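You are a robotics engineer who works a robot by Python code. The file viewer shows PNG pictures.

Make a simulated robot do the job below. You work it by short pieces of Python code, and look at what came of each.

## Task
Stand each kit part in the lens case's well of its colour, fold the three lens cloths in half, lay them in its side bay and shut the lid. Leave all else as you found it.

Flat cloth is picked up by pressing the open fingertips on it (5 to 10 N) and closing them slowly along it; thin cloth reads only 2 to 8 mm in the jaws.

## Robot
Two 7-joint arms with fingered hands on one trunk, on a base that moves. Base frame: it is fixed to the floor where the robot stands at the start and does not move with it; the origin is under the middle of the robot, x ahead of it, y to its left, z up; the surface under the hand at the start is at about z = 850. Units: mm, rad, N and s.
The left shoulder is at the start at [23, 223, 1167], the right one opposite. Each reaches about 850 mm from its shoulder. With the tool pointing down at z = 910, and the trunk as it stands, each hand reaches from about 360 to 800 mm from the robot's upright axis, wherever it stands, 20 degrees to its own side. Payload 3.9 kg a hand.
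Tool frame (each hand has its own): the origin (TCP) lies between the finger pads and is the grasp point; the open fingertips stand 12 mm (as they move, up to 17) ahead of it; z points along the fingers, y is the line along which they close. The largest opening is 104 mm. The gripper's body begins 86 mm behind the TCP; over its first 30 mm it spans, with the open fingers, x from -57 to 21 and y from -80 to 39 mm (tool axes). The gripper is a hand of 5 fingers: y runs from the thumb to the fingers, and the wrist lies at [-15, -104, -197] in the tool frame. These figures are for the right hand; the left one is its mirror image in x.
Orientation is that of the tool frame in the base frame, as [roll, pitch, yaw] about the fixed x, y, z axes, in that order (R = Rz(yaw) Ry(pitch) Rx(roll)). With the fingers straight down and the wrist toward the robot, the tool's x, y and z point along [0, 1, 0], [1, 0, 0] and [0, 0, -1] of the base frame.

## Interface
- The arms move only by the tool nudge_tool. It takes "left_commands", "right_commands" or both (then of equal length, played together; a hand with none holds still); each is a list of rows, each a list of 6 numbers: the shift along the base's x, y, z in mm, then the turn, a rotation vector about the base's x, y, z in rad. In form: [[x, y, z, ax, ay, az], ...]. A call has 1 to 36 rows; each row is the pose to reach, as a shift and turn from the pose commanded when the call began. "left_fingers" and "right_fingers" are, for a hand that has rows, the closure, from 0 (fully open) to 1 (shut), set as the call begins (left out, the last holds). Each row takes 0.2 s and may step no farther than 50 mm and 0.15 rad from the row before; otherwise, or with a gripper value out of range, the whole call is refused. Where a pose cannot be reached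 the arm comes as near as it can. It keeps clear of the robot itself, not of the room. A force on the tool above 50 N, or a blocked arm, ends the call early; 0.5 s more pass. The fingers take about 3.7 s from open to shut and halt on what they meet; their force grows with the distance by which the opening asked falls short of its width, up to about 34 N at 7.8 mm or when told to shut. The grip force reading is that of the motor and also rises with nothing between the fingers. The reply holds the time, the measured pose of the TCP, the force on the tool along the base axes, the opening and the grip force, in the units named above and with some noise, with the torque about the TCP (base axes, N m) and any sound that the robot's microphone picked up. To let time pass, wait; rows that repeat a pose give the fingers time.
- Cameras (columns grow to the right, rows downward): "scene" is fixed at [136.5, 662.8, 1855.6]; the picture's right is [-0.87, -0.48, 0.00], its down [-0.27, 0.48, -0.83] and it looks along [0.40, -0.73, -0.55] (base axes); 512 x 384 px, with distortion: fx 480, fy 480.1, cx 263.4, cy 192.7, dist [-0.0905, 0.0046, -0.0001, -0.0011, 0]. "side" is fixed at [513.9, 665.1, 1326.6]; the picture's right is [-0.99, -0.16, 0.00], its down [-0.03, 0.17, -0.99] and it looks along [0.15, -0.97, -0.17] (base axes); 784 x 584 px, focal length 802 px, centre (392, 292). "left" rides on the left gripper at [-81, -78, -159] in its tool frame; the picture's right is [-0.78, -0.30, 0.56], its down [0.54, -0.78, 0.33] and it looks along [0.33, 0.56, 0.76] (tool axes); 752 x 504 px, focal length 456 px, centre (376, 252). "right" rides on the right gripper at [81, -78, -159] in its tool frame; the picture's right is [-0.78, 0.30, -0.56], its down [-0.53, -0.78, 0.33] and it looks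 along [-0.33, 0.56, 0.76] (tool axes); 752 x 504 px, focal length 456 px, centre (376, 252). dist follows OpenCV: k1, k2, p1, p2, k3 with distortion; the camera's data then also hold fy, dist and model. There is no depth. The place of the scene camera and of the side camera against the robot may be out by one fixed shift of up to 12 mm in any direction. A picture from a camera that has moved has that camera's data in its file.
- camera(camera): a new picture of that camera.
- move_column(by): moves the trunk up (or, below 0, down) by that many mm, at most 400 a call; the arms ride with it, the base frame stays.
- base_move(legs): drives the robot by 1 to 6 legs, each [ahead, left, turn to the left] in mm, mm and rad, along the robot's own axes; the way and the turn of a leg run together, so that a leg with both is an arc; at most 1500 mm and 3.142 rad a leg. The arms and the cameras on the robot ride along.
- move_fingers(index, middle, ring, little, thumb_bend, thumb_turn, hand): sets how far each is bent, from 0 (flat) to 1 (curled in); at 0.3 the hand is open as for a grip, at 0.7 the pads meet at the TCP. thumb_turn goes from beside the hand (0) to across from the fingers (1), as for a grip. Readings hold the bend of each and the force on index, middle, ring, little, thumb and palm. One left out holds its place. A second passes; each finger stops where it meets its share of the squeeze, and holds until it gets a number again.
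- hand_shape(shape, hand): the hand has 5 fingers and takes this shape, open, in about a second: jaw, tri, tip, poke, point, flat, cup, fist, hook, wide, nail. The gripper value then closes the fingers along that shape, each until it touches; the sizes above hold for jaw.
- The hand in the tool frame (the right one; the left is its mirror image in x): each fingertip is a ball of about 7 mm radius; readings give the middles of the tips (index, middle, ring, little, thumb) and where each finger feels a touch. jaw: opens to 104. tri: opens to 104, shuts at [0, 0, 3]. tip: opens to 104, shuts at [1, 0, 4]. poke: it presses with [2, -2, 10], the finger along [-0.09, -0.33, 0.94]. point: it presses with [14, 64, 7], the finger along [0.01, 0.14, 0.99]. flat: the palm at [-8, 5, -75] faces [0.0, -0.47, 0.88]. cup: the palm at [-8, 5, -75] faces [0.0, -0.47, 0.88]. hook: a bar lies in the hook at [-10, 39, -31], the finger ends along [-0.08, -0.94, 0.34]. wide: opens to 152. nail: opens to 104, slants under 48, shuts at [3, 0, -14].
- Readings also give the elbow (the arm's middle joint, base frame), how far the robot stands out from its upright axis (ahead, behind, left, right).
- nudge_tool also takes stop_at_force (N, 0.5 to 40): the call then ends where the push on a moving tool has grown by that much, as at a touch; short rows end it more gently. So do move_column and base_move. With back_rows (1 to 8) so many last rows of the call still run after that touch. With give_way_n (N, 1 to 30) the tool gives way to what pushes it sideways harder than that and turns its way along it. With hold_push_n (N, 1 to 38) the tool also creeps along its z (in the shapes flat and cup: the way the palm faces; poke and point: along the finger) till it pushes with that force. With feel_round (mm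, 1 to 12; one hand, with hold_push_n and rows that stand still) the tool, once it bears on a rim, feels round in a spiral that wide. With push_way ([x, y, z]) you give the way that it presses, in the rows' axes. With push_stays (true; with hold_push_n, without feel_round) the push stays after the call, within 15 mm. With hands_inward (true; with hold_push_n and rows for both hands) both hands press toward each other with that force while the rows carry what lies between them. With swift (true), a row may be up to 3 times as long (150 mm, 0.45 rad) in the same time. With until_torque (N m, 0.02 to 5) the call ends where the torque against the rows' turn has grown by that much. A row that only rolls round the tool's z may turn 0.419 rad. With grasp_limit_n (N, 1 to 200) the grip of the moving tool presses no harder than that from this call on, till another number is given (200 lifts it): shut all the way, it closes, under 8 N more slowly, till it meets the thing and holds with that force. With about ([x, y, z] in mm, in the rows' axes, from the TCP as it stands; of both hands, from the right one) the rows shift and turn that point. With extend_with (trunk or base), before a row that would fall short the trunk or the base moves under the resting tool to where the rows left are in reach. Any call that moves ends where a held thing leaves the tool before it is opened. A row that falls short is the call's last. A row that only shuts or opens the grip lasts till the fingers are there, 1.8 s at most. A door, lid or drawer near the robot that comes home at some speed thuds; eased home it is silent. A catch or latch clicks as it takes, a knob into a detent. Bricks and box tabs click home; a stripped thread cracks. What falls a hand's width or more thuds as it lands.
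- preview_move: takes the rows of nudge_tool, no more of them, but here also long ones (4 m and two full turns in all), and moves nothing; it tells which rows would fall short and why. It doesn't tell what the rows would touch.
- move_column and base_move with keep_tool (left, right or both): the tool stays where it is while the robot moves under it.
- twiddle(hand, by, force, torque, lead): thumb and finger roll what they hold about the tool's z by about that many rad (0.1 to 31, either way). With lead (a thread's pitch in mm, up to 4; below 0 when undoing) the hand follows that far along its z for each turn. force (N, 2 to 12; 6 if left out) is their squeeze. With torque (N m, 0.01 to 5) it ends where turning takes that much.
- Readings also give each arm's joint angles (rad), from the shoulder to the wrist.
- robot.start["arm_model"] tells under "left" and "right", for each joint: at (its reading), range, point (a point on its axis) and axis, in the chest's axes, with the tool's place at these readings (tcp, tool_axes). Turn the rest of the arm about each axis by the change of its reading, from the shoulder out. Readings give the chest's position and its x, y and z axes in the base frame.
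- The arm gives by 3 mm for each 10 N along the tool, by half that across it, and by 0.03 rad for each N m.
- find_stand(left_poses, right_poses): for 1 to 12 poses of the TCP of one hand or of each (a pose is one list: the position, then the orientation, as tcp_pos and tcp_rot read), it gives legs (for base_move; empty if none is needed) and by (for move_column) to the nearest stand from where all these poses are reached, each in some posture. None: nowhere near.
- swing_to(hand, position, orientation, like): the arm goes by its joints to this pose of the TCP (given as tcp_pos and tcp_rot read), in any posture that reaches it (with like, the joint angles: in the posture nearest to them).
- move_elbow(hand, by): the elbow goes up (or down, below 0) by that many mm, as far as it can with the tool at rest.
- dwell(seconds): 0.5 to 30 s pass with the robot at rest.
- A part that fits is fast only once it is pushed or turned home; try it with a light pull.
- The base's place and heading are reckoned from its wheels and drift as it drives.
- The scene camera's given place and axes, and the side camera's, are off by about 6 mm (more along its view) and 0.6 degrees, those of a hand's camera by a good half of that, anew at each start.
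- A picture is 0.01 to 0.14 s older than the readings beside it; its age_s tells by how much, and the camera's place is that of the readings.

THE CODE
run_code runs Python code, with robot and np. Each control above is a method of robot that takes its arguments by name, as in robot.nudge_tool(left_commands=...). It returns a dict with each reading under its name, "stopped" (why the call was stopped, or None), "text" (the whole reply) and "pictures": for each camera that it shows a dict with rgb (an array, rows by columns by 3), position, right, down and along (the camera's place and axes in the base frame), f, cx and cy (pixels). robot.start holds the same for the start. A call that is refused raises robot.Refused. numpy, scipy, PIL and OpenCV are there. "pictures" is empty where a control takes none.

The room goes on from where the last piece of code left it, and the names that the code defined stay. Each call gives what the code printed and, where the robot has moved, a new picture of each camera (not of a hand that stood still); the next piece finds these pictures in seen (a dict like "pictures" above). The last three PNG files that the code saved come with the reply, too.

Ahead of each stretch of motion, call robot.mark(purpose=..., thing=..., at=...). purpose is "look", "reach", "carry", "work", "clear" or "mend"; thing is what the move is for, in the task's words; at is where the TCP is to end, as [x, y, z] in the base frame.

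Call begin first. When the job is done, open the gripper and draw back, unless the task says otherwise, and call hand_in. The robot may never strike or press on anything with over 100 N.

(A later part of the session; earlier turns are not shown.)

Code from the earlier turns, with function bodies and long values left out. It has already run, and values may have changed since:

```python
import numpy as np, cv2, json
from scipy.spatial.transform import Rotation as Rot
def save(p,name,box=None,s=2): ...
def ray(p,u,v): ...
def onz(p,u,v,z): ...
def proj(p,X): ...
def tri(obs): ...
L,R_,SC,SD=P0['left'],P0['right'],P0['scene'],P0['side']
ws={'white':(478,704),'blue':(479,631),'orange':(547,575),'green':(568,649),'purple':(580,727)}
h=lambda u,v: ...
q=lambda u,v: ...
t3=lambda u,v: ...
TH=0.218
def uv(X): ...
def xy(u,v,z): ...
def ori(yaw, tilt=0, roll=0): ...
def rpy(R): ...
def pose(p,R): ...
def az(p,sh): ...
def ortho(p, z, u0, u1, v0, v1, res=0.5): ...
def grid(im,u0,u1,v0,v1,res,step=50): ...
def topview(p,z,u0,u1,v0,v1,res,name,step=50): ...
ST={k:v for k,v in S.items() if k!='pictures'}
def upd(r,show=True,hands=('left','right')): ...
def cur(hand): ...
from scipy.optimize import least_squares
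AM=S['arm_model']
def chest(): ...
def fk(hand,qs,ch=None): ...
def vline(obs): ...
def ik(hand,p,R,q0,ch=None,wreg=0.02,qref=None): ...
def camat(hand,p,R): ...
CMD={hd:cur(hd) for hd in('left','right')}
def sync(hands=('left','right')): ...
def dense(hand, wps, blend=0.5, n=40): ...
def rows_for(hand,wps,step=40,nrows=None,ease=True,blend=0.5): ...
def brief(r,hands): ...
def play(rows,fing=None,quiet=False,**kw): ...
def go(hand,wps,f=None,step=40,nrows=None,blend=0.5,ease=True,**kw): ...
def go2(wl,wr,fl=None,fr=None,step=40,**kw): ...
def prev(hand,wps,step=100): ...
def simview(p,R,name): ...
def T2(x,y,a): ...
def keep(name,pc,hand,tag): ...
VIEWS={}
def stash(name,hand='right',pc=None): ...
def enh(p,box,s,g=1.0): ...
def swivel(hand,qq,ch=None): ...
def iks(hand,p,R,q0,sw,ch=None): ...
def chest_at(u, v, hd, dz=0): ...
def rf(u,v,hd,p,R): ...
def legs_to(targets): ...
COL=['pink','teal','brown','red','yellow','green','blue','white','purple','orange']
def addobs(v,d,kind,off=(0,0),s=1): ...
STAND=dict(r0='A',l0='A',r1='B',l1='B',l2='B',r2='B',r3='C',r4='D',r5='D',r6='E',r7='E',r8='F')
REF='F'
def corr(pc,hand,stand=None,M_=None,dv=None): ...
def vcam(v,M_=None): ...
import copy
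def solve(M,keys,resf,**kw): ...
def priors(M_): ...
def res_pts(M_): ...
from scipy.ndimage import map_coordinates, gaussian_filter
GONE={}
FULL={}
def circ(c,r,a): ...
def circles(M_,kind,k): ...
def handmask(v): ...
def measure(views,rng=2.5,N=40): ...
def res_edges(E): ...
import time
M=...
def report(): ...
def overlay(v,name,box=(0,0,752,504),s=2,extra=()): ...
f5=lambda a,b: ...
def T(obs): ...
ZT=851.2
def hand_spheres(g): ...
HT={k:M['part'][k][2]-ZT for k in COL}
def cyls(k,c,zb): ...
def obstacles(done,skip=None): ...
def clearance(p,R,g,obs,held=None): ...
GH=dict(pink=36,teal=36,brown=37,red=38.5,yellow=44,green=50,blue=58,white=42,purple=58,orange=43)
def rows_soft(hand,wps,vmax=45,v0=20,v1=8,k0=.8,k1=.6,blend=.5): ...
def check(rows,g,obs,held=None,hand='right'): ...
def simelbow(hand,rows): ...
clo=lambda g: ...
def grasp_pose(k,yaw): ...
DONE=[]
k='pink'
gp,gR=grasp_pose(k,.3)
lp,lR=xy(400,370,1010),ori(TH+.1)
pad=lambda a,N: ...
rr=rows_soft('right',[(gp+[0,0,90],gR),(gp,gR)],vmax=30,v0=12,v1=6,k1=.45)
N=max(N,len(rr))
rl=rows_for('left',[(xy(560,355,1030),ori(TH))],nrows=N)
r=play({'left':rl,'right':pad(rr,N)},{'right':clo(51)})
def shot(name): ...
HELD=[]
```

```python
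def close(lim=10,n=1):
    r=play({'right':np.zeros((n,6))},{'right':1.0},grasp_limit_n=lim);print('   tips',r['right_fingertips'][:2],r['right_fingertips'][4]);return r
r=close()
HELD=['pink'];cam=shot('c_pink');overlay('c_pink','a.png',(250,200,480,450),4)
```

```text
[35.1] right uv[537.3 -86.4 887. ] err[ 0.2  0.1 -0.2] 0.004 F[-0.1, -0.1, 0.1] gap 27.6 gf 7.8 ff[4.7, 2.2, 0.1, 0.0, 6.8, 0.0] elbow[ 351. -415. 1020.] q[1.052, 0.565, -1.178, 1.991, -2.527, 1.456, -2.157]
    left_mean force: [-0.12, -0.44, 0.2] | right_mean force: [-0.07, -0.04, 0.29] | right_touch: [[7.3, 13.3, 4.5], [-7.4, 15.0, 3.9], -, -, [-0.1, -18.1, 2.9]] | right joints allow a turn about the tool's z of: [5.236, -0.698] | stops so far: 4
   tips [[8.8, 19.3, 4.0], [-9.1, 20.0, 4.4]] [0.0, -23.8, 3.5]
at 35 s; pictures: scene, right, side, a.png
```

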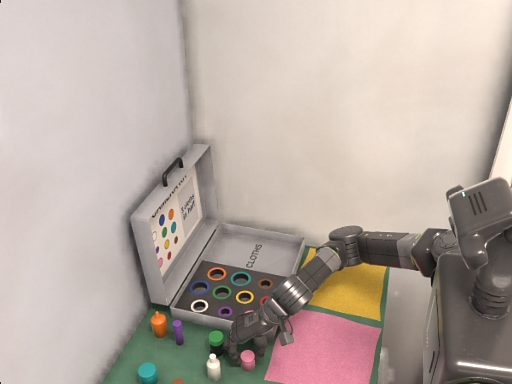

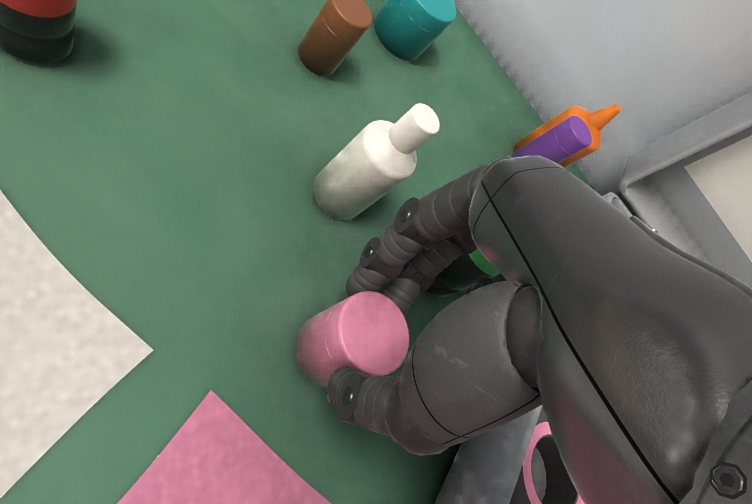

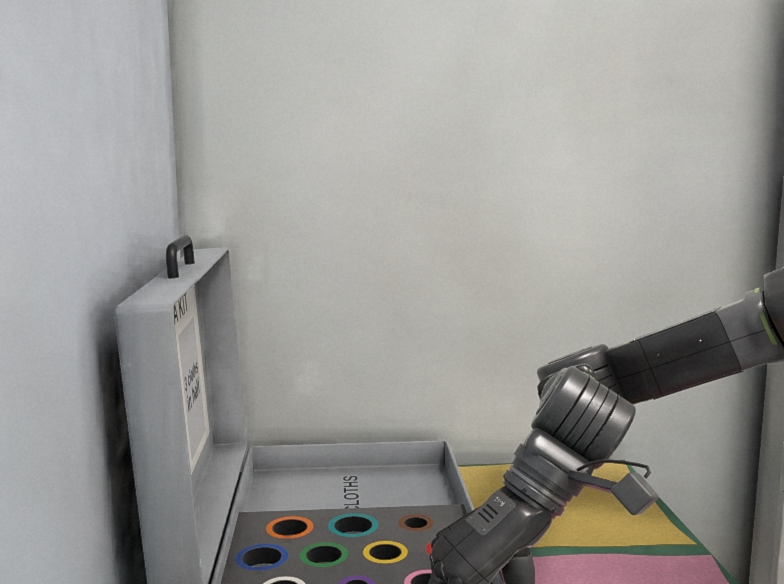

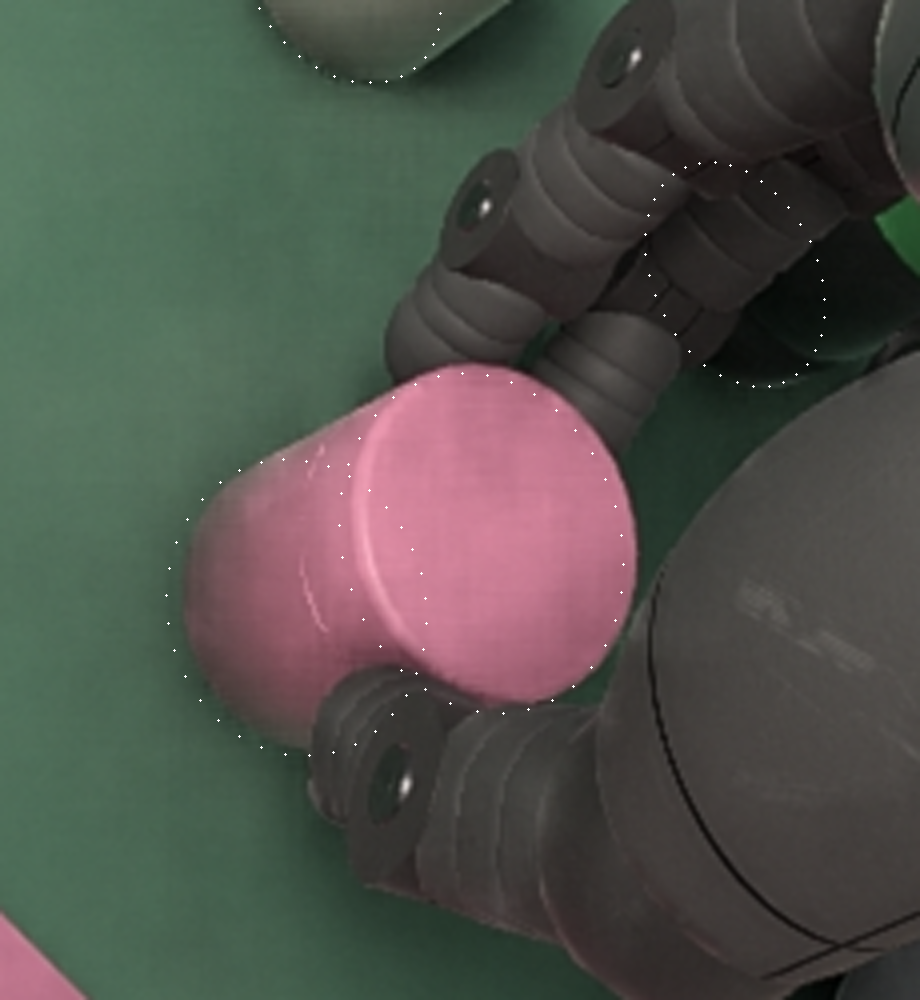

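```python
def edge_fit(cam,c,r,a,rng=4,its=3,thr=6,fixr=True):
    # shift of a level circle (in x,y) that fits the picture's edges
    im=gaussian_filter(cam['rgb'].astype(float),(.7,.7,0));c=np.array(c,float);c0=c.copy();n_in=0;rms=9
    for it in range(its):
        px=proj(cam,circ(c,r,a));tg=proj(cam,circ(c,r,a+.01))-px;n=np.stack([tg[:,1],-tg[:,0]],1);n/=np.linalg.norm(n,axis=1)[:,None]
        rg=max(1.5,rng/(1.6**it));ts=np.arange(-rg-.25,rg+.3,.25);sm=px[:,None]+n[:,None]*ts[None,:,None]
        val=np.stack([map_coordinates(im[...,ch],[sm[...,1],sm[...,0]],order=3,prefilter=False,mode='nearest') for ch in range(3)],-1)
        g=np.linalg.norm(np.gradient(val,axis=1),axis=2)*4;j=g.argmax(1);ok=(j>0)&(j<len(ts)-1)&(g.max(1)>thr)
        if ok.sum()<5: return None,0,9
        tgt=px[ok]+n[ok]*ts[j[ok]][:,None]
        s=least_squares(lambda d:np.r_[((proj(cam,circ(c+[d[0],d[1],0],r,a[ok]))-tgt)*n[ok]).sum(1),.15*(c[:2]+d-c0[:2])],[0,0],loss='cauchy',f_scale=.5)
        c[:2]+=s.x;n_in=int((abs(s.fun[:-2])<.7).sum());rms=float(np.median(abs(s.fun[:-2])))
    return c,n_in,round(rms,2)
RP={k:M['well'][k][2]-2.0 for k in COL}
def tool_of(cam_name):
    # tool pose that goes with the picture's (noise-free) camera data
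    pc=VIEWS[cam_name]['pic'];A=np.array([pc['right'],pc['down'],pc['along']]).T;t,Rc=CAMR;R=A@Rc.T;u_,_,vt=np.linalg.svd(R);R=u_@vt
    return pc['position']-R@t,R
ts_=[];Rs_=[]
for v,d in VIEWS.items():
    if d['hand']=='right':
        st=d['st'];p=np.array(st['right_tcp_pos']);R=Rot.from_euler('xyz',st['right_tcp_rot']).as_matrix();pc=d['pic']
        ts_.append(R.T@(pc['position']-p));Rs_.append(R.T@np.array([pc['right'],pc['down'],pc['along']]).T)
CAMR=(np.mean(ts_,0),Rot.from_matrix(Rs_).mean().as_matrix());print(CAMR[0],np.std(ts_,0))
def inhand(name,k,foot_tool,show=True):
    cam=vcam(name);p,R=tool_of(name);f=p+R@foot_tool;a=np.linspace(0,2*np.pi,72,endpoint=False)
    tocam=np.arctan2(*(cam['position'][:2]-f[:2])[::-1]);ca=np.cos(a-tocam)
    if k in M['sh']: ct,rt=f+[0,0,M['sh'][k][0]-ZT],RP[k];at=a[abs(ca+.2)<.6]
    else: ct,rt=f+[0,0,HT[k]-.4],RP[k]+.1;at=a[ca<.1]
    if k=='white': ct,rt,at=f+[0,0,HT[k]],M['sh'][k][1],a[ca<.2]
    top=edge_fit(cam,ct,rt,at,5);bot=edge_fit(cam,f+[0,0,.6],RP[k],a[ca>.15],5)
    dt=None if top[0] is None else (top[0]-ct)[:2];db=None if bot[0] is None else (bot[0]-f)[:2]
    if show: print('   in hand: top',None if dt is None else dt.round(1),top[1:],'foot',None if db is None else db.round(1),bot[1:])
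    return f,top,bot,dt,db,(ct,rt)
def foot_now(name,k):
    p,R=tool_of(name);ft=R.T@(np.r_[M['part'][k][:2],ZT]-p)
    f,top,bot,dt,db,_=inhand(name,k,ft)
    d=db if bot[1]>=10 else dt
    if top[1]>=10 and bot[1]>=10: d=(dt+db)/2
    return R.T@(f+[d[0],d[1],0]-p)
FOOT=foot_now('c_pink','pink');print(FOOT)
def carry_rows(k,yaw,ztop,foot,gap=7):
    p0,R0_=CMD['right'];R=ori(TH+yaw);tg=np.r_[M['well'][k][:2],M['zf'][0]+gap]-R@foot
    wps=[(np.r_[p0[:2],ztop],R0_),(np.r_[tg[:2],ztop],R),(tg,R)]
    return rows_soft('right',wps,vmax=45,v0=14,v1=8),tg
rw,tg=carry_rows('pink',-.05,975,FOOT)
print(len(rw),check(rw,30,obstacles(DONE,'pink'),(RP['pink'],FOOT[2])),simelbow('right',rw)[0][-1])
robot.mark(purpose='carry',thing='pink kit part',at=(tg-[0,0,29]).round().tolist())
r=play({'right':rw})
def hover(k):
    global FOOT
    name='h_'+k;cam=shot(name);f,top,bot,dt,db,(ct,rt)=inhand(name,k,FOOT)
    w=np.r_[M['well'][k][:2],M['zf']];a=np.linspace(0,2*np.pi,90,endpoint=False)
    wf=edge_fit(cam,w,M['well'][k][2]+M['rw'][0],a,3);print('   ring',(wf[0]-w).round(1)[:2],wf[1:],'foot-ring',(f-wf[0]).round(1))
    c_=proj(cam,f);b=(int(c_[0])-110,int(c_[1])-130,int(c_[0])+150,int(c_[1])+110)
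    overlay(name,'a.png',b,4,[(f,RP[k]),(ct,rt)]);return f,wf[0],dt,db
hv=hover('pink')
```

```text
[  80.365  -78.917 -159.82 ] [0.19  0.333 0.095]
   in hand: top [ 2.7 -0.4] (34, 0.05) foot [ 1.5 -0.3] (22, 0.27)
[-1.18   1.603 35.787]
8 (20.2, 'left') [ 313. -480. 1050.    0.]
[37.1] right uv[ 568.9 -216.1  920.5] err[ 0.6 -0.1  0.2] 0.004 F[-0.1, 0.0, -0.1] gap 27.9 gf 8.1 ff[4.9, 3.1, 0.0, 0.0, 8.1, 0.1] elbow[ 315. -482. 1051.] q[1.065, 0.81, -1.045, 2.012, -2.449, 1.532, -2.049]
    right_touch: [[6.2, 14.8, 4.7], [-6.8, 15.3, 3.8], -, -, [0.7, -18.2, 3.4]] | right joints allow a turn about the tool's z of: [5.236, -0.698] | stops so far: 4
   in hand: top [0.7 0. ] (33, 0.24) foot [-0.8  0.9] (28, 0.23)
   ring [ 1.4 -1.5] (56, 0.23) foot-ring [-0.6  1.2  7.1]
at 37 s; pictures: scene, right, side, a.png
```

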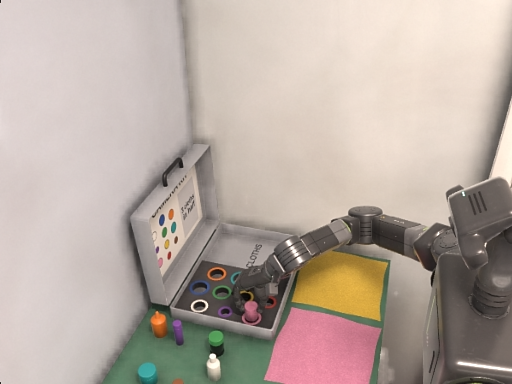

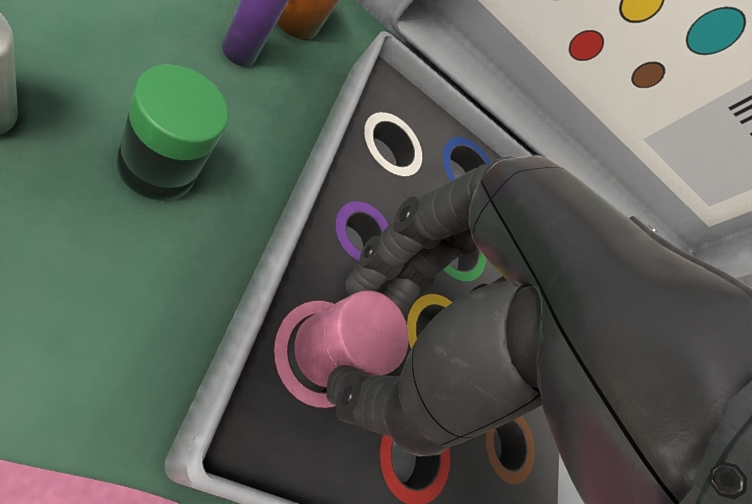

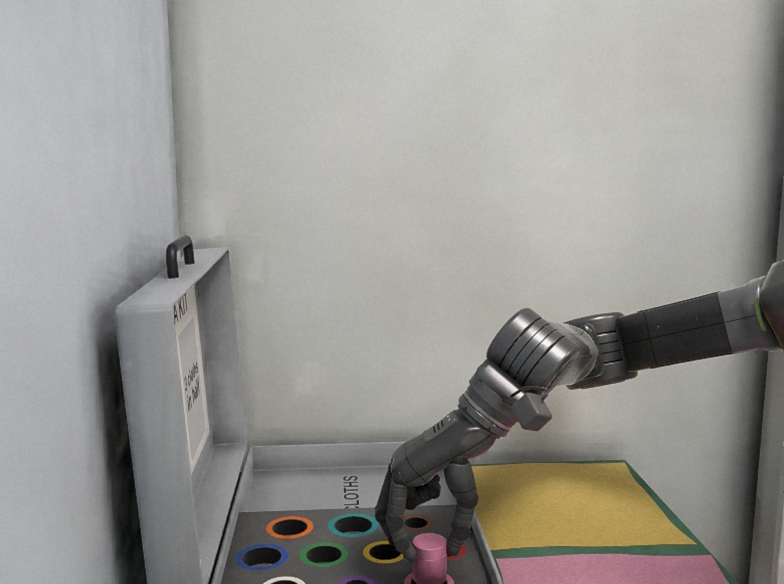

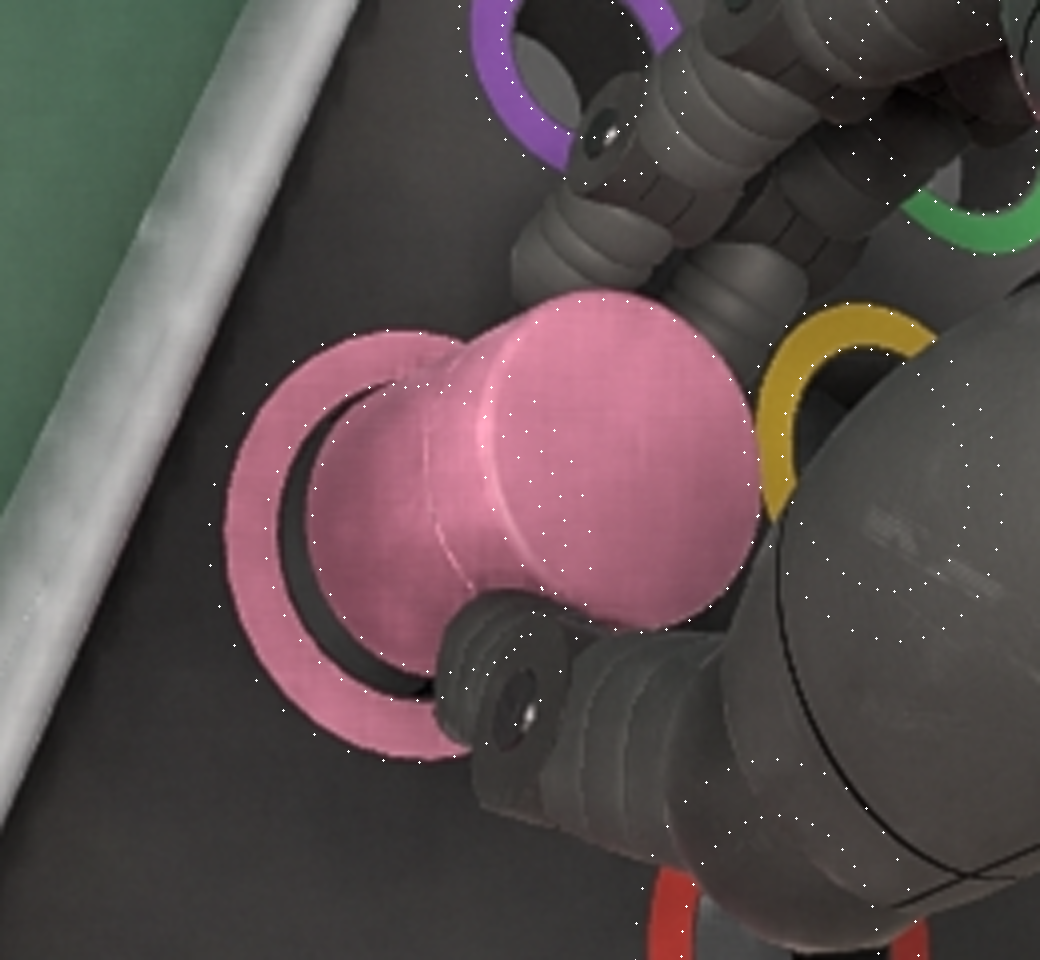

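```python
for v in STAND: M['view'].setdefault(v,np.zeros(6))
def refit(views,keys,its=(3,2,1.5)):
    global M
    for v in views: M['view'].setdefault(v,np.zeros(6))
    for rng in its:
        E=measure(views,rng,32);M,s=solve(M,keys,res_edges(E),loss='cauchy',max_nfev=6)
    print(len(s.fun),np.median(abs(s.fun)))
VS=['r0','l0','r4','r5','r6','r7','r8','l1','g_pink','h_pink']
keys=[('mount','left'),('mount','right'),('zf',),('zt',),('rw',),('sh','white'),('sh','orange')]+[('stand',s) for s in 'ABDE']+[('well',k) for k in COL]+[('part',k) for k in COL]
t0=time.time();refit(VS,keys);print(time.time()-t0);report()
hv=hover('pink')
# calibrate the fixed cameras on the wells and parts
def calib(p,pts,px):
    def cam(x):
        A=np.array([p['right'],p['down'],p['along']]).T;u_,_,vt=np.linalg.svd(A);A=Rot.from_rotvec(x[3:]).as_matrix()@u_@vt
        c=dict(p);c.update(position=p['position']+x[:3],right=A[:,0],down=A[:,1],along=A[:,2]);return c
    s=least_squares(lambda x:np.r_[((proj(cam(x),pts)-px)/.6).ravel(),x/np.array([10,10,10,.01,.01,.01])],np.zeros(6),loss='soft_l1');print(s.x,abs(s.fun[:-6]).mean());return cam(s.x)
wp=lambda k:np.r_[M['well'][k][:2],M['zf']]
sdw=dict(orange=(579,1054),teal=(706,1049),brown=(831,1044),blue=(524,1113),green=(648,1108),yellow=(770,1104),red=(892,1099))
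SDc=calib(SD,np.array([wp(k) for k in sdw]+[xy(818,-312,1190),xy(818,-406.7,1191)]),np.array([h(*sdw[k]) for k in sdw]+[h(346,553),h(379,526)]))
scp=dict(purple=(388,770),green=(545,826),teal=(269,958),white=(531,903))
SCc=calib(SC,np.array([wp(k) for k in ws]+[M['part'][k][:3] for k in scp]+[xy(818,-312,1190),xy(818,-406.7,1191),onz(vcam('r0'),*h(137,962),852),onz(vcam('r0'),*h(718,595),852)]),np.array([q(*ws[k]) for k in ws]+[q(*scp[k]) for k in scp]+[q(341,222),q(403,148),q(1203,765),q(920,472)]))
print('room corner',vline([(SCc,182,20),(SCc,191,130),(SDc,170,50),(SDc,177,220)]),'cabinet at wall',vline([(SCc,490,150),(SCc,427,380),(SDc,778,580)]))
print('table right edge',uv(onz(SCc,*q(1243,521),851)),uv(onz(vcam('r0'),*h(735,565),851)),uv(onz(vcam('r0'),*h(700,840),851)))
```

```text
4378 0.1830055434393194
6.706158399581909
{'left': array([-1.647, -1.286, -1.112, -0.002, -0.   ,  0.004]), 'right': array([ 0.634,  2.114, -0.192,  0.001,  0.005,  0.003])} {'A': array([-3.747, -0.808, -0.004]), 'B': array([-3.503, -0.647, -0.003]), 'C': array([-2.633,  0.17 ,  0.   ]), 'D': array([-3.38 ,  1.376, -0.002]), 'E': array([-5.588,  1.739,  0.002]), 'F': array([0., 0., 0.])} [880.512] [853.884] [6.889] {'white': array([903.557,   7.192]), 'orange': array([907.065,   3.   ])}
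pink [535.  -88.4 893.7] d 34.7 well [ 567.3 -219.3] 38.1
teal [751.3  19.8 894. ] d 42.2 well [ 642.9 -352.9] 45.9
brown [664.8  32.7 896.3] d 25.0 well [ 567.9 -353.4] 28.6
red [536.3  94.9 896.4] d 28.0 well [ 540.6 -286.5] 32.0
yellow [539.4 159.1 902.6] d 31.8 well [ 608.6 -286.1] 36.1
green [ 624.9 -109.3  912.8] d 35.4 well [ 676.5 -285.8] 39.9
blue [  694.1   137.7 51554.9] d 38.0 well [ 744.4 -285.5] 43.7
white [604.7 -37.4 930.3] d 30.9 well [ 717.2 -218.6] 34.0
purple [ 731.  -108.1  918.5] d 25.7 well [ 642.2 -219. ] 24.8
orange [ 789.4 -121.7  930. ] d 35.6 well [ 717.8 -352.6] 41.9
   in hand: top [-0.7 -2.8] (24, 0.33) foot [-2.7 -1.3] (17, 0.16)
   ring [ 0.2 -0.2] (55, 0.22) foot-ring [2.6 2.6 4.1]
[ -5.677 -13.256  -4.18    0.018  -0.028  -0.   ] 1.5167258434446123
[10.229  2.346 -6.116 -0.004 -0.005 -0.004] 1.0893363489819983
room corner [ 857.015 -563.347    0.   ] cabinet at wall [  37.876 -493.459    0.   ]
table right edge [ 224.967 -590.459  851.   ] [ 509.784 -591.92   851.   ] [ 327.241 -593.316  851.   ]
at 37 s; pictures: a.png
```

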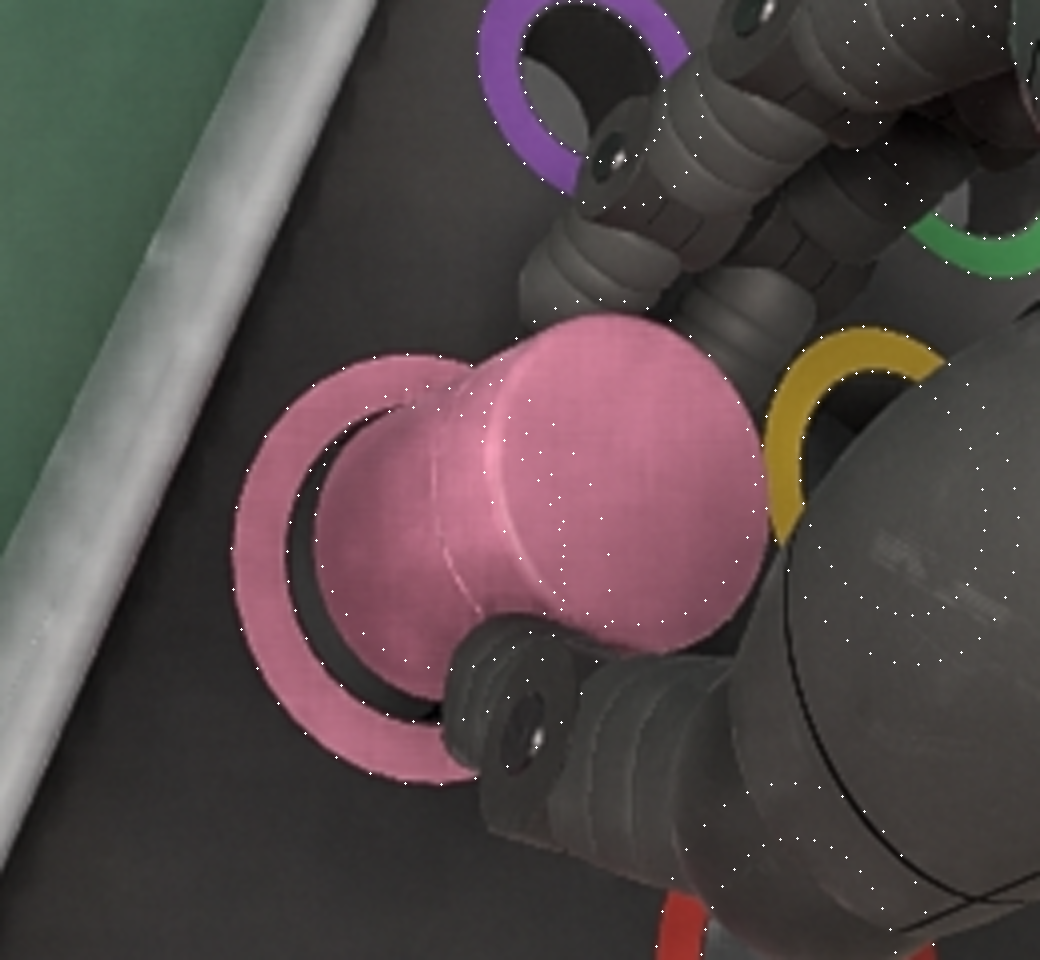

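```python
def tipcam(v,M_):
    # camera in the tool frame
    m=M_['mount']['right'];t,Rc=CAMR;A=Rc@Rot.from_rotvec(m[3:]).as_matrix()
    return dict(position=t+Rc@m[:3],right=A[:,0],down=A[:,1],along=A[:,2],f=456.3,cx=375.5,cy=251.5,rgb=VIEWS[v]['pic']['rgb'])
def tipedges(v,i,a0,a1):
    cam=tipcam(v,M);X=np.array(VIEWS[v]['st']['right_fingertips'][i]);c=proj(cam,X);rp=456.3*7/((X-cam['position'])@cam['along'])
    im=gaussian_filter(cam['rgb'].astype(float),(.7,.7,0));a=np.radians(np.linspace(a0,a1,20));n=np.stack([np.cos(a),np.sin(a)],1);ts=np.arange(rp-8,rp+8,.25)
    sm=c+n[:,None]*ts[None,:,None];val=np.stack([map_coordinates(im[...,ch],[sm[...,1],sm[...,0]],order=3,prefilter=False) for ch in range(3)],-1)
    g=np.linalg.norm(np.gradient(val,axis=1),axis=2);pts=c+n*ts[g.argmax(1)][:,None]
    s=least_squares(lambda x:np.linalg.norm(pts-x[:2],axis=1)-x[2],np.r_[c,rp],loss='cauchy',f_scale=.4)
    return X,s.x,c,rp,np.median(abs(s.fun))
TIPS=[]
for v,i in(('r6',1),('r8',1),('r3',0),('r2',0),('r4',0),('r3',1),('r2',1),('g_pink',0),('g_pink',1),('r0',0),('r1',0)):
    X,x,c,rp,e=tipedges(v,i,40,220);print(v,i,X,x.round(1),(x[:2]-c).round(1),round(rp,1),round(e,2));TIPS.append((v,X,x[:2],e))
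```

```text
r6 1 [-8.2 37.2  4. ] [402.2 273.3  14.7] [5.9 1.9] 14.6 0.09
r8 1 [-8.2 37.2  4. ] [402.  273.6  14.5] [5.7 2.2] 14.6 0.12
r3 0 [ 9.2 38.3  3.2] [373.3 253.1  14.6] [3.6 3.4] 15.0 0.13
r2 0 [ 9.2 38.3  3.2] [373.9 251.8  14.5] [4.2 2.1] 15.0 0.07
r4 0 [ 9.2 38.3  3.2] [373.2 253.2  14.5] [3.6 3.5] 15.0 0.09
r3 1 [-8.2 37.2  4. ] [402.2 273.5  14.6] [5.9 2.1] 14.6 0.07
r2 1 [-9.3 39.1  4.6] [403.1 270.1  14.7] [4.8 0.3] 14.5 0.11
g_pink 0 [ 8.4 31.8  3.4] [367.4 262.4  12.9] [0.9 0.7] 15.2 0.36
g_pink 1 [-8.4 32.6  3.9] [402.6 279.3  15.1] [ 8.4 -0. ] 14.8 0.44
r0 0 [ 6.4 58.4  2.6] [391.8 221.7  14.2] [5. 1.] 14.2 0.12
r1 0 [ 6.4 58.4  2.6] [391.7 221.7  14.1] [4.8 1. ] 14.2 0.13
at 37 s; pictures: none, as the robot has not moved
```

```python
TIPS=[t for t in TIPS if t[3]<.2];seen_=set();TP=[]
for v,X,c,e in TIPS:
    if tuple(X) not in seen_: seen_.add(tuple(X));TP.append((v,X,c))
H0=dict(pink=40,teal=40,brown=42,red=43,yellow=49,green=58.5,blue=69,white=76,purple=75,orange=79)
M['part']['blue'][2:]=[922,19.8];M['part']['purple'][:]=np.r_[xy(728,-107.5,929),10.4];M['part']['orange'][:]=np.r_[xy(791,-122,932),18.9];M['sh']['orange'][0]=904
GONE['g_pink']=['purple','orange','green'];GONE['h_pink']=['pink','orange']
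def res_edges(E):
    def f(M_):
        cams={v:vcam(v,M_) for v in {e[0] for e in E}};r=[]
        for v,kind,k,ci,a,px,n in E:
            c,rad=circles(M_,kind,k)[ci];r.append(((proj(cams[v],circ(c,rad,a))-px)*n).sum(1)/(.6 if VIEWS[v]['hand']=='right' else 1.))
        tc=tipcam('r0',M_)
        for v,X,c in TP: r+=[(proj(tc,X)-c)/3.]*12
        r+=[np.array([(M_['part'][k][2]-M_['zt'][0]-H0[k])/3 for k in COL]),np.array([(M_['part'][k][3]-RP[k]-.15)/.3 for k in COL])]*3
        r+=[(M_['zt']-851.5)/3]*3
        return np.r_[np.concatenate(r),priors(M_),(M_['sh']['orange'][1]-3)]
    return f
t0=time.time();refit(VS,keys+[('view',v) for v in('r5','r8','g_pink','h_pink')],(4,3,2,1.5));print(time.time()-t0);report()
print([(proj(tipcam('r0',M),X)-c).round(1) for v,X,c in TP],{v:M['view'][v] for v in('r5','r8','g_pink','h_pink')})
ZT=M['zt'][0];HT={k:M['part'][k][2]-ZT for k in COL};ZW=M['zf'][0]-22
M['view']['c_pink']=M['view']['g_pink'].copy()
FOOT=foot_now('c_pink','pink');print(FOOT)
hv=hover('pink')
```

```text
4538 0.1854926668240793
6.655422210693359
{'left': array([-1.647, -1.286, -1.112, -0.002, -0.   ,  0.004]), 'right': array([ 0.634,  2.114, -0.192,  0.001,  0.005,  0.003])} {'A': array([-3.747, -0.808, -0.004]), 'B': array([-3.503, -0.647, -0.003]), 'C': array([-2.633,  0.17 ,  0.   ]), 'D': array([-3.38 ,  1.376, -0.002]), 'E': array([-5.588,  1.739,  0.002]), 'F': array([0., 0., 0.])} [880.512] [853.884] [6.889] {'white': array([903.557,   7.192]), 'orange': array([904.,   3.])}
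pink [535.  -88.4 893.7] d 34.7 well [ 567.3 -219.3] 38.1
teal [751.3  19.8 894. ] d 42.2 well [ 642.9 -352.9] 45.9
brown [664.8  32.7 896.3] d 25.0 well [ 567.9 -353.4] 28.6
red [536.3  94.9 896.4] d 28.0 well [ 540.6 -286.5] 32.0
yellow [539.4 159.1 902.6] d 31.8 well [ 608.6 -286.1] 36.1
green [ 624.9 -109.3  912.8] d 35.4 well [ 676.5 -285.8] 39.9
blue [694.1 137.7 922. ] d 39.6 well [ 744.4 -285.5] 43.7
white [604.7 -37.4 930.3] d 30.9 well [ 717.2 -218.6] 34.0
purple [ 728.  -107.5  929. ] d 20.8 well [ 642.2 -219. ] 24.8
orange [ 791. -122.  932.] d 37.8 well [ 717.8 -352.6] 41.9
[array([-5.9, -1.9]), array([-3.6, -3.4]), array([-4.8, -0.3]), array([-5., -1.])] {'r5': array([0., 0., 0., 0., 0., 0.]), 'r8': array([0., 0., 0., 0., 0., 0.]), 'g_pink': array([0., 0., 0., 0., 0., 0.]), 'h_pink': array([0., 0., 0., 0., 0., 0.])}
   in hand: top [ 1.6 -0.3] (37, 0.17) foot [ 0.6 -0.3] (22, 0.24)
[-2.036 -1.822 33.099]
   in hand: top [0.6 0.1] (35, 0.22) foot [-0.7  0.8] (28, 0.23)
   ring [ 0.2 -0.2] (55, 0.23) foot-ring [-0.6  1.2  6.8]
at 37 s; pictures: a.png
```

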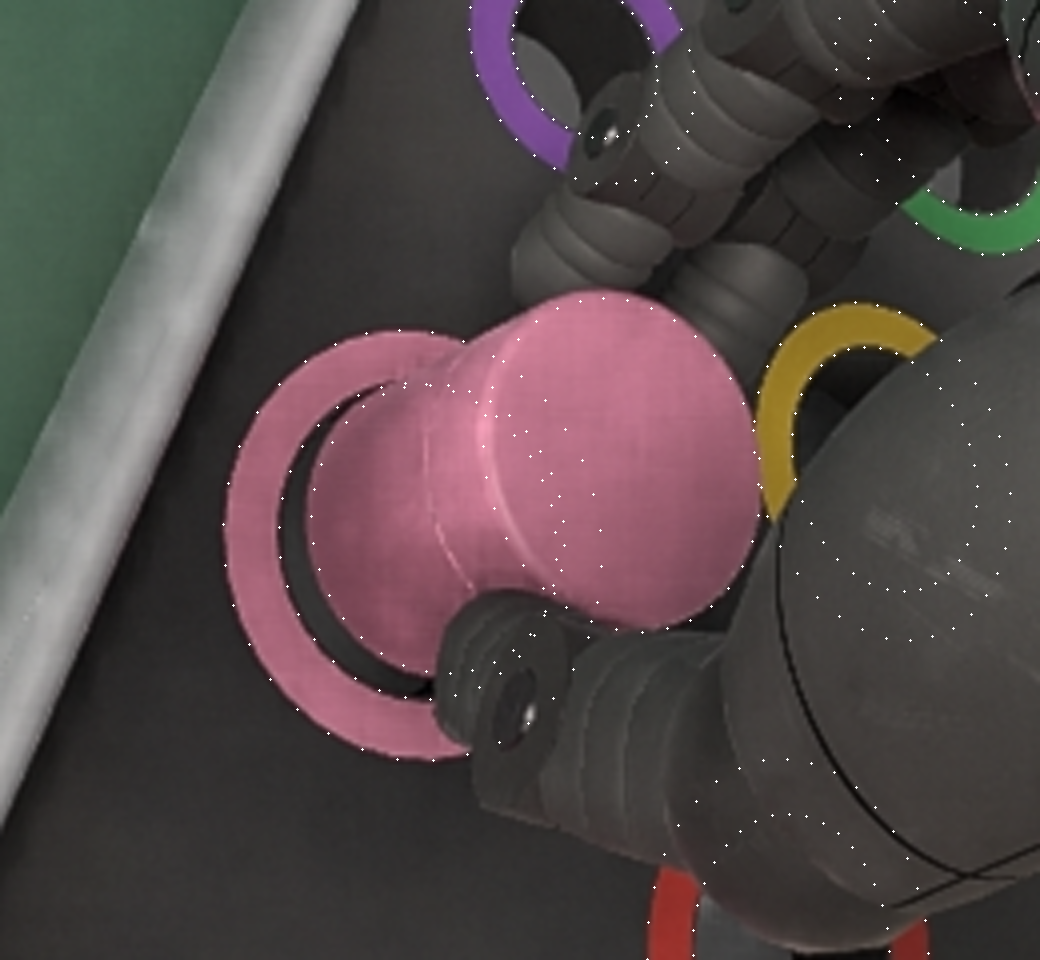

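```python
def solve(M,keys,resf,max_nfev=2,**kw):
    def get(M_,k): return M_[k[0]] if len(k)==1 else M_[k[0]][k[1]]
    x=np.concatenate([get(M,k) for k in keys]);M2=copy.deepcopy(M)
    def put(x):
        i=0
        for k in keys: a=get(M2,k);a[:]=x[i:i+len(a)];i+=len(a)
        return M2
    r0=resf(put(x));J=np.stack([(resf(put(x+1e-5*np.eye(len(x))[i]))-r0)/1e-5 for i in range(len(x))],1)
    dx=np.zeros(len(x));n_e=getattr(resf,'n',len(r0))
    for it in range(8):
        r=r0+J@dx;w=np.ones(len(r));w[:n_e]=1/(1+r[:n_e]**2)
        H=J.T@(J*w[:,None]);dx=-np.linalg.solve(H+1e-3*np.eye(len(x)),J.T@(w*r0))
    class s: fun=resf(put(x+dx))
    return put(x+dx),s
_re=res_edges
def res_edges(E):
    f=_re(E);f.n=sum(len(e[4]) for e in E);return f
t0=time.time();refit(VS,keys+[('view',v) for v in('r0','r5','r6','r8','g_pink','h_pink')],(4,3,2,1.5));print(time.time()-t0);report()
print([(proj(tipcam('r0',M),X)-c).round(1) for v,X,c in TP],{v:M['view'][v] for v in('r5','r8','g_pink','h_pink')})
ZT=M['zt'][0];HT={k:M['part'][k][2]-ZT for k in COL};ZW=M['zf'][0]-22
M['view']['c_pink']=M['view']['g_pink'].copy()
FOOT=foot_now('c_pink','pink');print(FOOT)
hv=hover('pink')
```

```text
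4553 0.16313684736639567
4.989742994308472
{'left': array([-1.538, -0.129,  1.223, -0.004,  0.   ,  0.003]), 'right': array([-1.408,  1.393,  1.426,  0.002,  0.005,  0.001])} {'A': array([-2.857, -0.517, -0.003]), 'B': array([-2.641, -0.25 , -0.003]), 'C': array([-2.633,  0.17 ,  0.   ]), 'D': array([-2.933,  1.4  , -0.002]), 'E': array([-5.18 ,  1.971,  0.002]), 'F': array([0., 0., 0.])} [878.368] [851.441] [6.879] {'white': array([901.44 ,   7.293]), 'orange': array([903.474,   3.   ])}
pink [535.7 -86.8 891.2] d 34.7 well [ 568.1 -217.5] 38.1
teal [751.4  21.8 891.6] d 42.2 well [ 644.  -350.8] 45.9
brown [665.1  34.6 893.6] d 25.2 well [ 569.  -351.5] 28.6
red [536.5  96.8 893.5] d 28.2 well [ 541.6 -284.8] 32.0
yellow [539.5 161.  899.4] d 32.2 well [ 609.6 -284.2] 36.0
green [ 625.7 -107.4  909.9] d 35.6 well [ 677.3 -283.7] 39.9
blue [695.1 139.7 921.1] d 39.8 well [ 745.1 -283.2] 43.6
white [605.1 -35.7 927.8] d 30.8 well [ 717.8 -216.4] 34.0
purple [ 728.9 -105.9  926.1] d 21.1 well [ 642.9 -217. ] 24.8
orange [ 791.7 -121.   930.4] d 38.4 well [ 718.8 -350.3] 41.8
[array([-1.1, -0.1]), array([ 1.1, -1.8]), array([-0. ,  1.5]), array([-0.3,  0.4])] {'r5': array([ 0.196,  0.145, -0.365, -0.   ,  0.   , -0.   ]), 'r8': array([ 0.569, -0.008, -0.23 ,  0.   ,  0.   ,  0.   ]), 'g_pink': array([-0.236, -0.159, -0.003,  0.001, -0.   , -0.   ]), 'h_pink': array([-0.137,  0.129, -0.162,  0.001, -0.   ,  0.   ])}
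   in hand: top [ 1.5 -0.4] (35, 0.12) foot [ 0.3 -0.3] (21, 0.25)
[-0.595 -0.917 35.539]
   in hand: top [0.6 0.3] (34, 0.22) foot [-0.8  1.1] (29, 0.26)
   ring [ 0.2 -0.2] (55, 0.24) foot-ring [-0.4  0.9  6.5]
at 37 s; pictures: a.png
```

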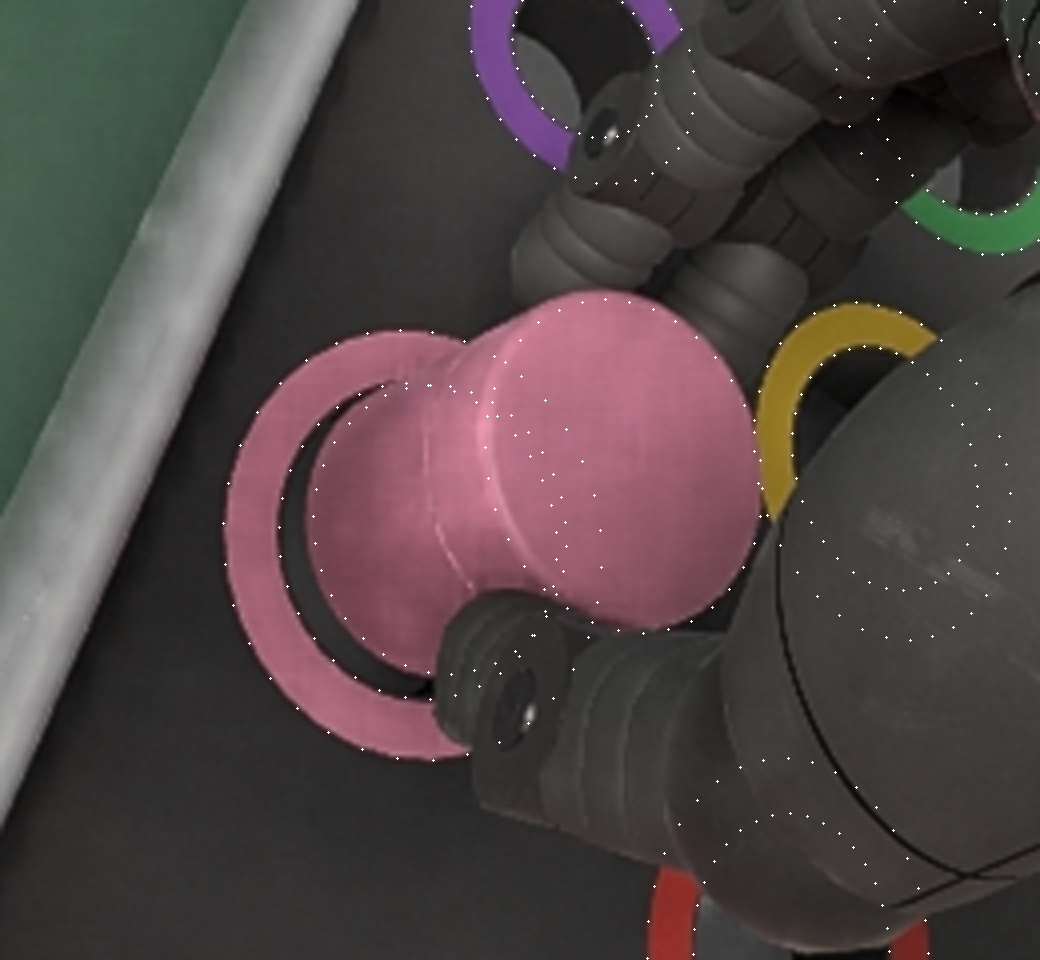

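```python
def insert(hv,depth=23.5,wfoot=.6,force=4):
    f,w,dt,db=hv;d=(w-f)[:2]-(wfoot*db if db is not None else 0);dz=f[2]-w[2]+depth
    rows=[[d[0],d[1],-2,0,0,0]]+[[d[0],d[1],-z,0,0,0] for z in np.linspace(2,dz,int(np.ceil((dz-2)/5))+1)[1:]]
    z0=cur('right')[0][2];r=play({'right':np.array(rows)},stop_at_force=force)
    print('   corr',d.round(1),'foot below foam',round(z0-cur('right')[0][2]-(f[2]-w[2]),1));return r
r=insert(hv)
```

```text
[39.4] right uv[ 569.7 -217.9  894.6] err[ 0.8 -0.1  4.3] 0.004 F[0.2, 0.2, 1.1] gap 26.4 gf 10.0 ff[5.8, 3.7, 0.1, 0.0, 9.4, 0.0] elbow[ 309. -483. 1042.] q[1.019, 0.815, -1.073, 1.995, -2.496, 1.473, -2.039]
    right_touch: [[7.9, 14.1, 4.9], [-6.2, 15.4, 3.9], -, -, [1.4, -18.4, 3.1]] | right joints allow a turn about the tool's z of: [5.236, -0.698] | stops so far: 4 | stopped in row 7 (right hand): the force on the tool changed by as much as was asked; the commanded pose now lies on the row's line, as far along as the tool got
   corr [ 0.9 -1.5] foot below foam 19.4
at 39 s; pictures: scene, right, side
```

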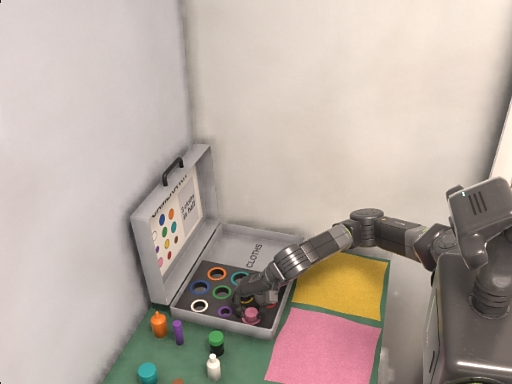

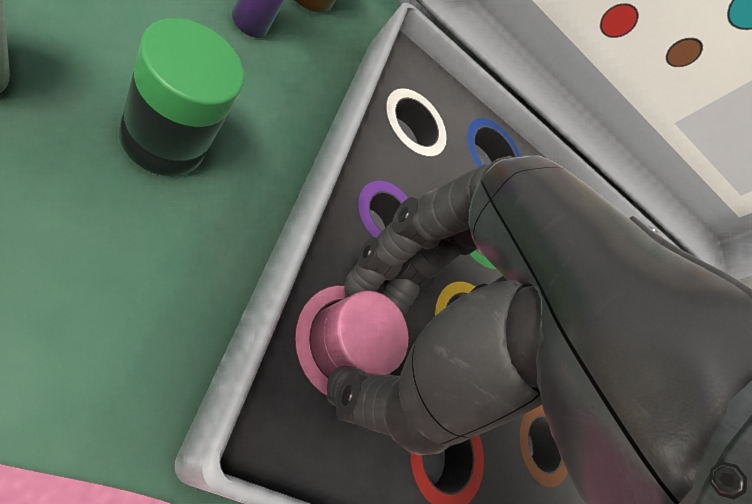

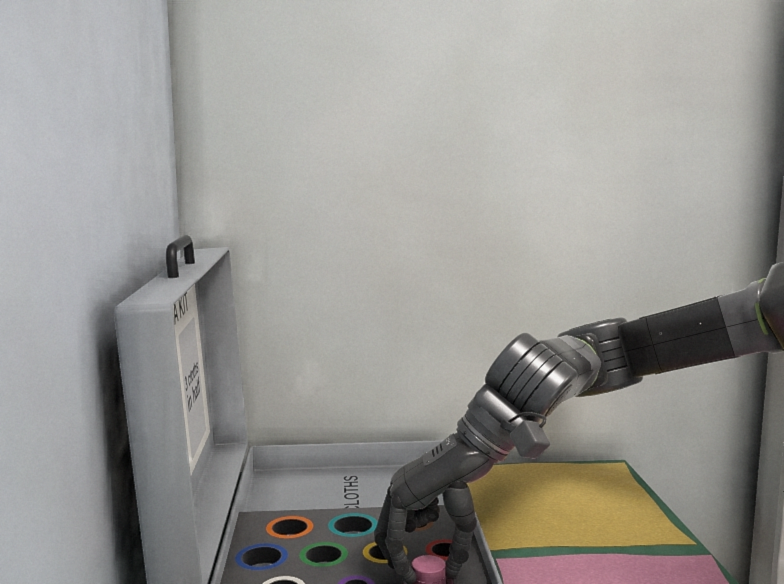

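```python
ZW=M['zf'][0]-20
def ikq5(p,R,q0,q5,ch=None):
    lo,hi=np.array(AM['right']['range']).T;q0=np.clip(np.array(q0,float),lo+1e-3,hi-1e-3)
    def f(qq):
        pp,RR,_=fk('right',qq,ch);return np.r_[(pp-p)/100,Rot.from_matrix(RR@R.T).as_rotvec()*3,.1*(qq[4]-q5)]
    s=least_squares(f,q0,bounds=(lo,hi),max_nfev=60);return s.x,np.linalg.norm(f(s.x)[:3])*100
q0=ST['right_joint angles'];cp,cR=chest()
for dz in(0,100):
  ch=(cp+[0,0,dz],cR)
  for k in('brown','teal','orange','red','yellow'):
    for z in(895,975):
      out=[]
      for yaw in(-.6,-.3,0,.3,.6):
        qq,e=ikq5(np.r_[M['well'][k][:2],z],ori(TH+yaw),q0,-2.53,ch);el=uv(fk('right',qq,ch)[2][3]);out.append(f"{el[1]:.0f}/{el[2]:.0f}/{qq[5]:.1f}/{qq[6]:.1f}")
      print(dz,k,z,out)
```

```text
0 brown 895 ['-522/1057/1.6/-1.7', '-521/1019/1.5/-2.2', '-472/946/1.5/-2.7', '-503/976/1.4/-3.0', '-548/1226/0.5/-3.0']
0 brown 975 ['-501/1041/1.9/-1.9', '-490/1002/1.8/-2.3', '-447/956/1.8/-2.8', '-493/990/1.6/-3.0', '-562/1212/0.8/-3.0']
0 teal 895 ['-488/1060/1.5/-1.8', '-489/1025/1.4/-2.3', '-454/970/1.4/-2.8', '-503/1028/1.2/-3.0', '-522/1209/0.5/-3.0']
0 teal 975 ['-477/1065/1.7/-2.0', '-472/1030/1.6/-2.4', '-441/990/1.6/-2.9', '-500/1049/1.4/-3.0', '-534/1213/0.8/-3.0']
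0 orange 895 ['-441/1069/1.4/-2.0', '-446/1039/1.3/-2.4', '-423/1001/1.3/-2.9', '-487/1131/0.8/-3.0', '-489/1195/0.5/-3.0']
0 orange 975 ['-437/1090/1.6/-2.1', '-439/1060/1.5/-2.5', '-419/1030/1.5/-2.9', '-491/1161/1.0/-3.0', '-500/1212/0.7/-3.0']
0 red 895 ['-500/1060/1.8/-1.5', '-516/1048/1.6/-1.9', '-495/980/1.5/-2.4', '-502/981/1.4/-2.8', '-540/1048/1.1/-3.0']
0 red 975 ['-481/1050/2.0/-1.7', '-478/1011/1.9/-2.1', '-447/962/1.9/-2.6', '-412/936/1.9/-3.0', '-530/1049/1.4/-3.0']
0 yellow 895 ['-473/1063/1.7/-1.7', '-487/1042/1.5/-2.0', '-468/985/1.5/-2.5', '-435/947/1.5/-3.0', '-529/1140/0.8/-3.0']
0 yellow 975 ['-459/1062/1.9/-1.8', '-463/1033/1.8/-2.2', '-440/989/1.7/-2.6', '-424/972/1.7/-3.0', '-532/1165/1.0/-3.0']
100 brown 895 ['-519/1210/1.3/-1.4', '-532/1233/1.0/-1.6', '-517/1087/1.1/-2.5', '-506/1067/1.1/-3.0', '-528/1294/0.2/-3.0']
100 brown 975 ['-525/1166/1.5/-1.7', '-528/1132/1.4/-2.1', '-479/1049/1.4/-2.7', '-505/1074/1.3/-3.0', '-544/1324/0.4/-3.0']
100 teal 895 ['-485/1166/1.2/-1.6', '-498/1144/1.1/-2.0', '-468/1065/1.1/-2.7', '-499/1112/0.9/-3.0', '-499/1277/0.2/-3.0']
100 teal 975 ['-490/1160/1.5/-1.8', '-493/1127/1.4/-2.2', '-458/1067/1.4/-2.8', '-503/1124/1.1/-3.0', '-518/1305/0.4/-3.0']
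100 orange 895 ['-430/1148/1.2/-1.9', '-441/1123/1.0/-2.3', '-417/1077/1.0/-2.9', '-468/1203/0.6/-3.0', '-467/1256/0.3/-3.0']
100 orange 975 ['-441/1165/1.4/-2.0', '-446/1135/1.3/-2.4', '-423/1095/1.2/-2.9', '-484/1225/0.8/-3.0', '-485/1289/0.5/-3.0']
100 red 895 ['-490/1212/1.4/-1.2', '-483/1283/1.0/-1.2', '-531/1204/1.0/-1.8', '-528/1262/0.6/-1.9', '-507/1308/0.2/-2.1']
100 red 975 ['-503/1170/1.7/-1.5', '-522/1167/1.5/-1.8', '-509/1095/1.4/-2.3', '-434/1011/1.5/-3.0', '-540/1146/1.0/-3.0']
100 yellow 895 ['-468/1178/1.4/-1.4', '-489/1190/1.1/-1.6', '-498/1128/1.1/-2.2', '-442/1031/1.2/-3.0', '-514/1205/0.6/-3.0']
100 yellow 975 ['-475/1165/1.6/-1.6', '-491/1148/1.4/-1.9', '-475/1088/1.4/-2.5', '-437/1043/1.4/-3.0', '-527/1233/0.7/-3.0']
at 39 s; pictures: none, as the robot has not moved
```

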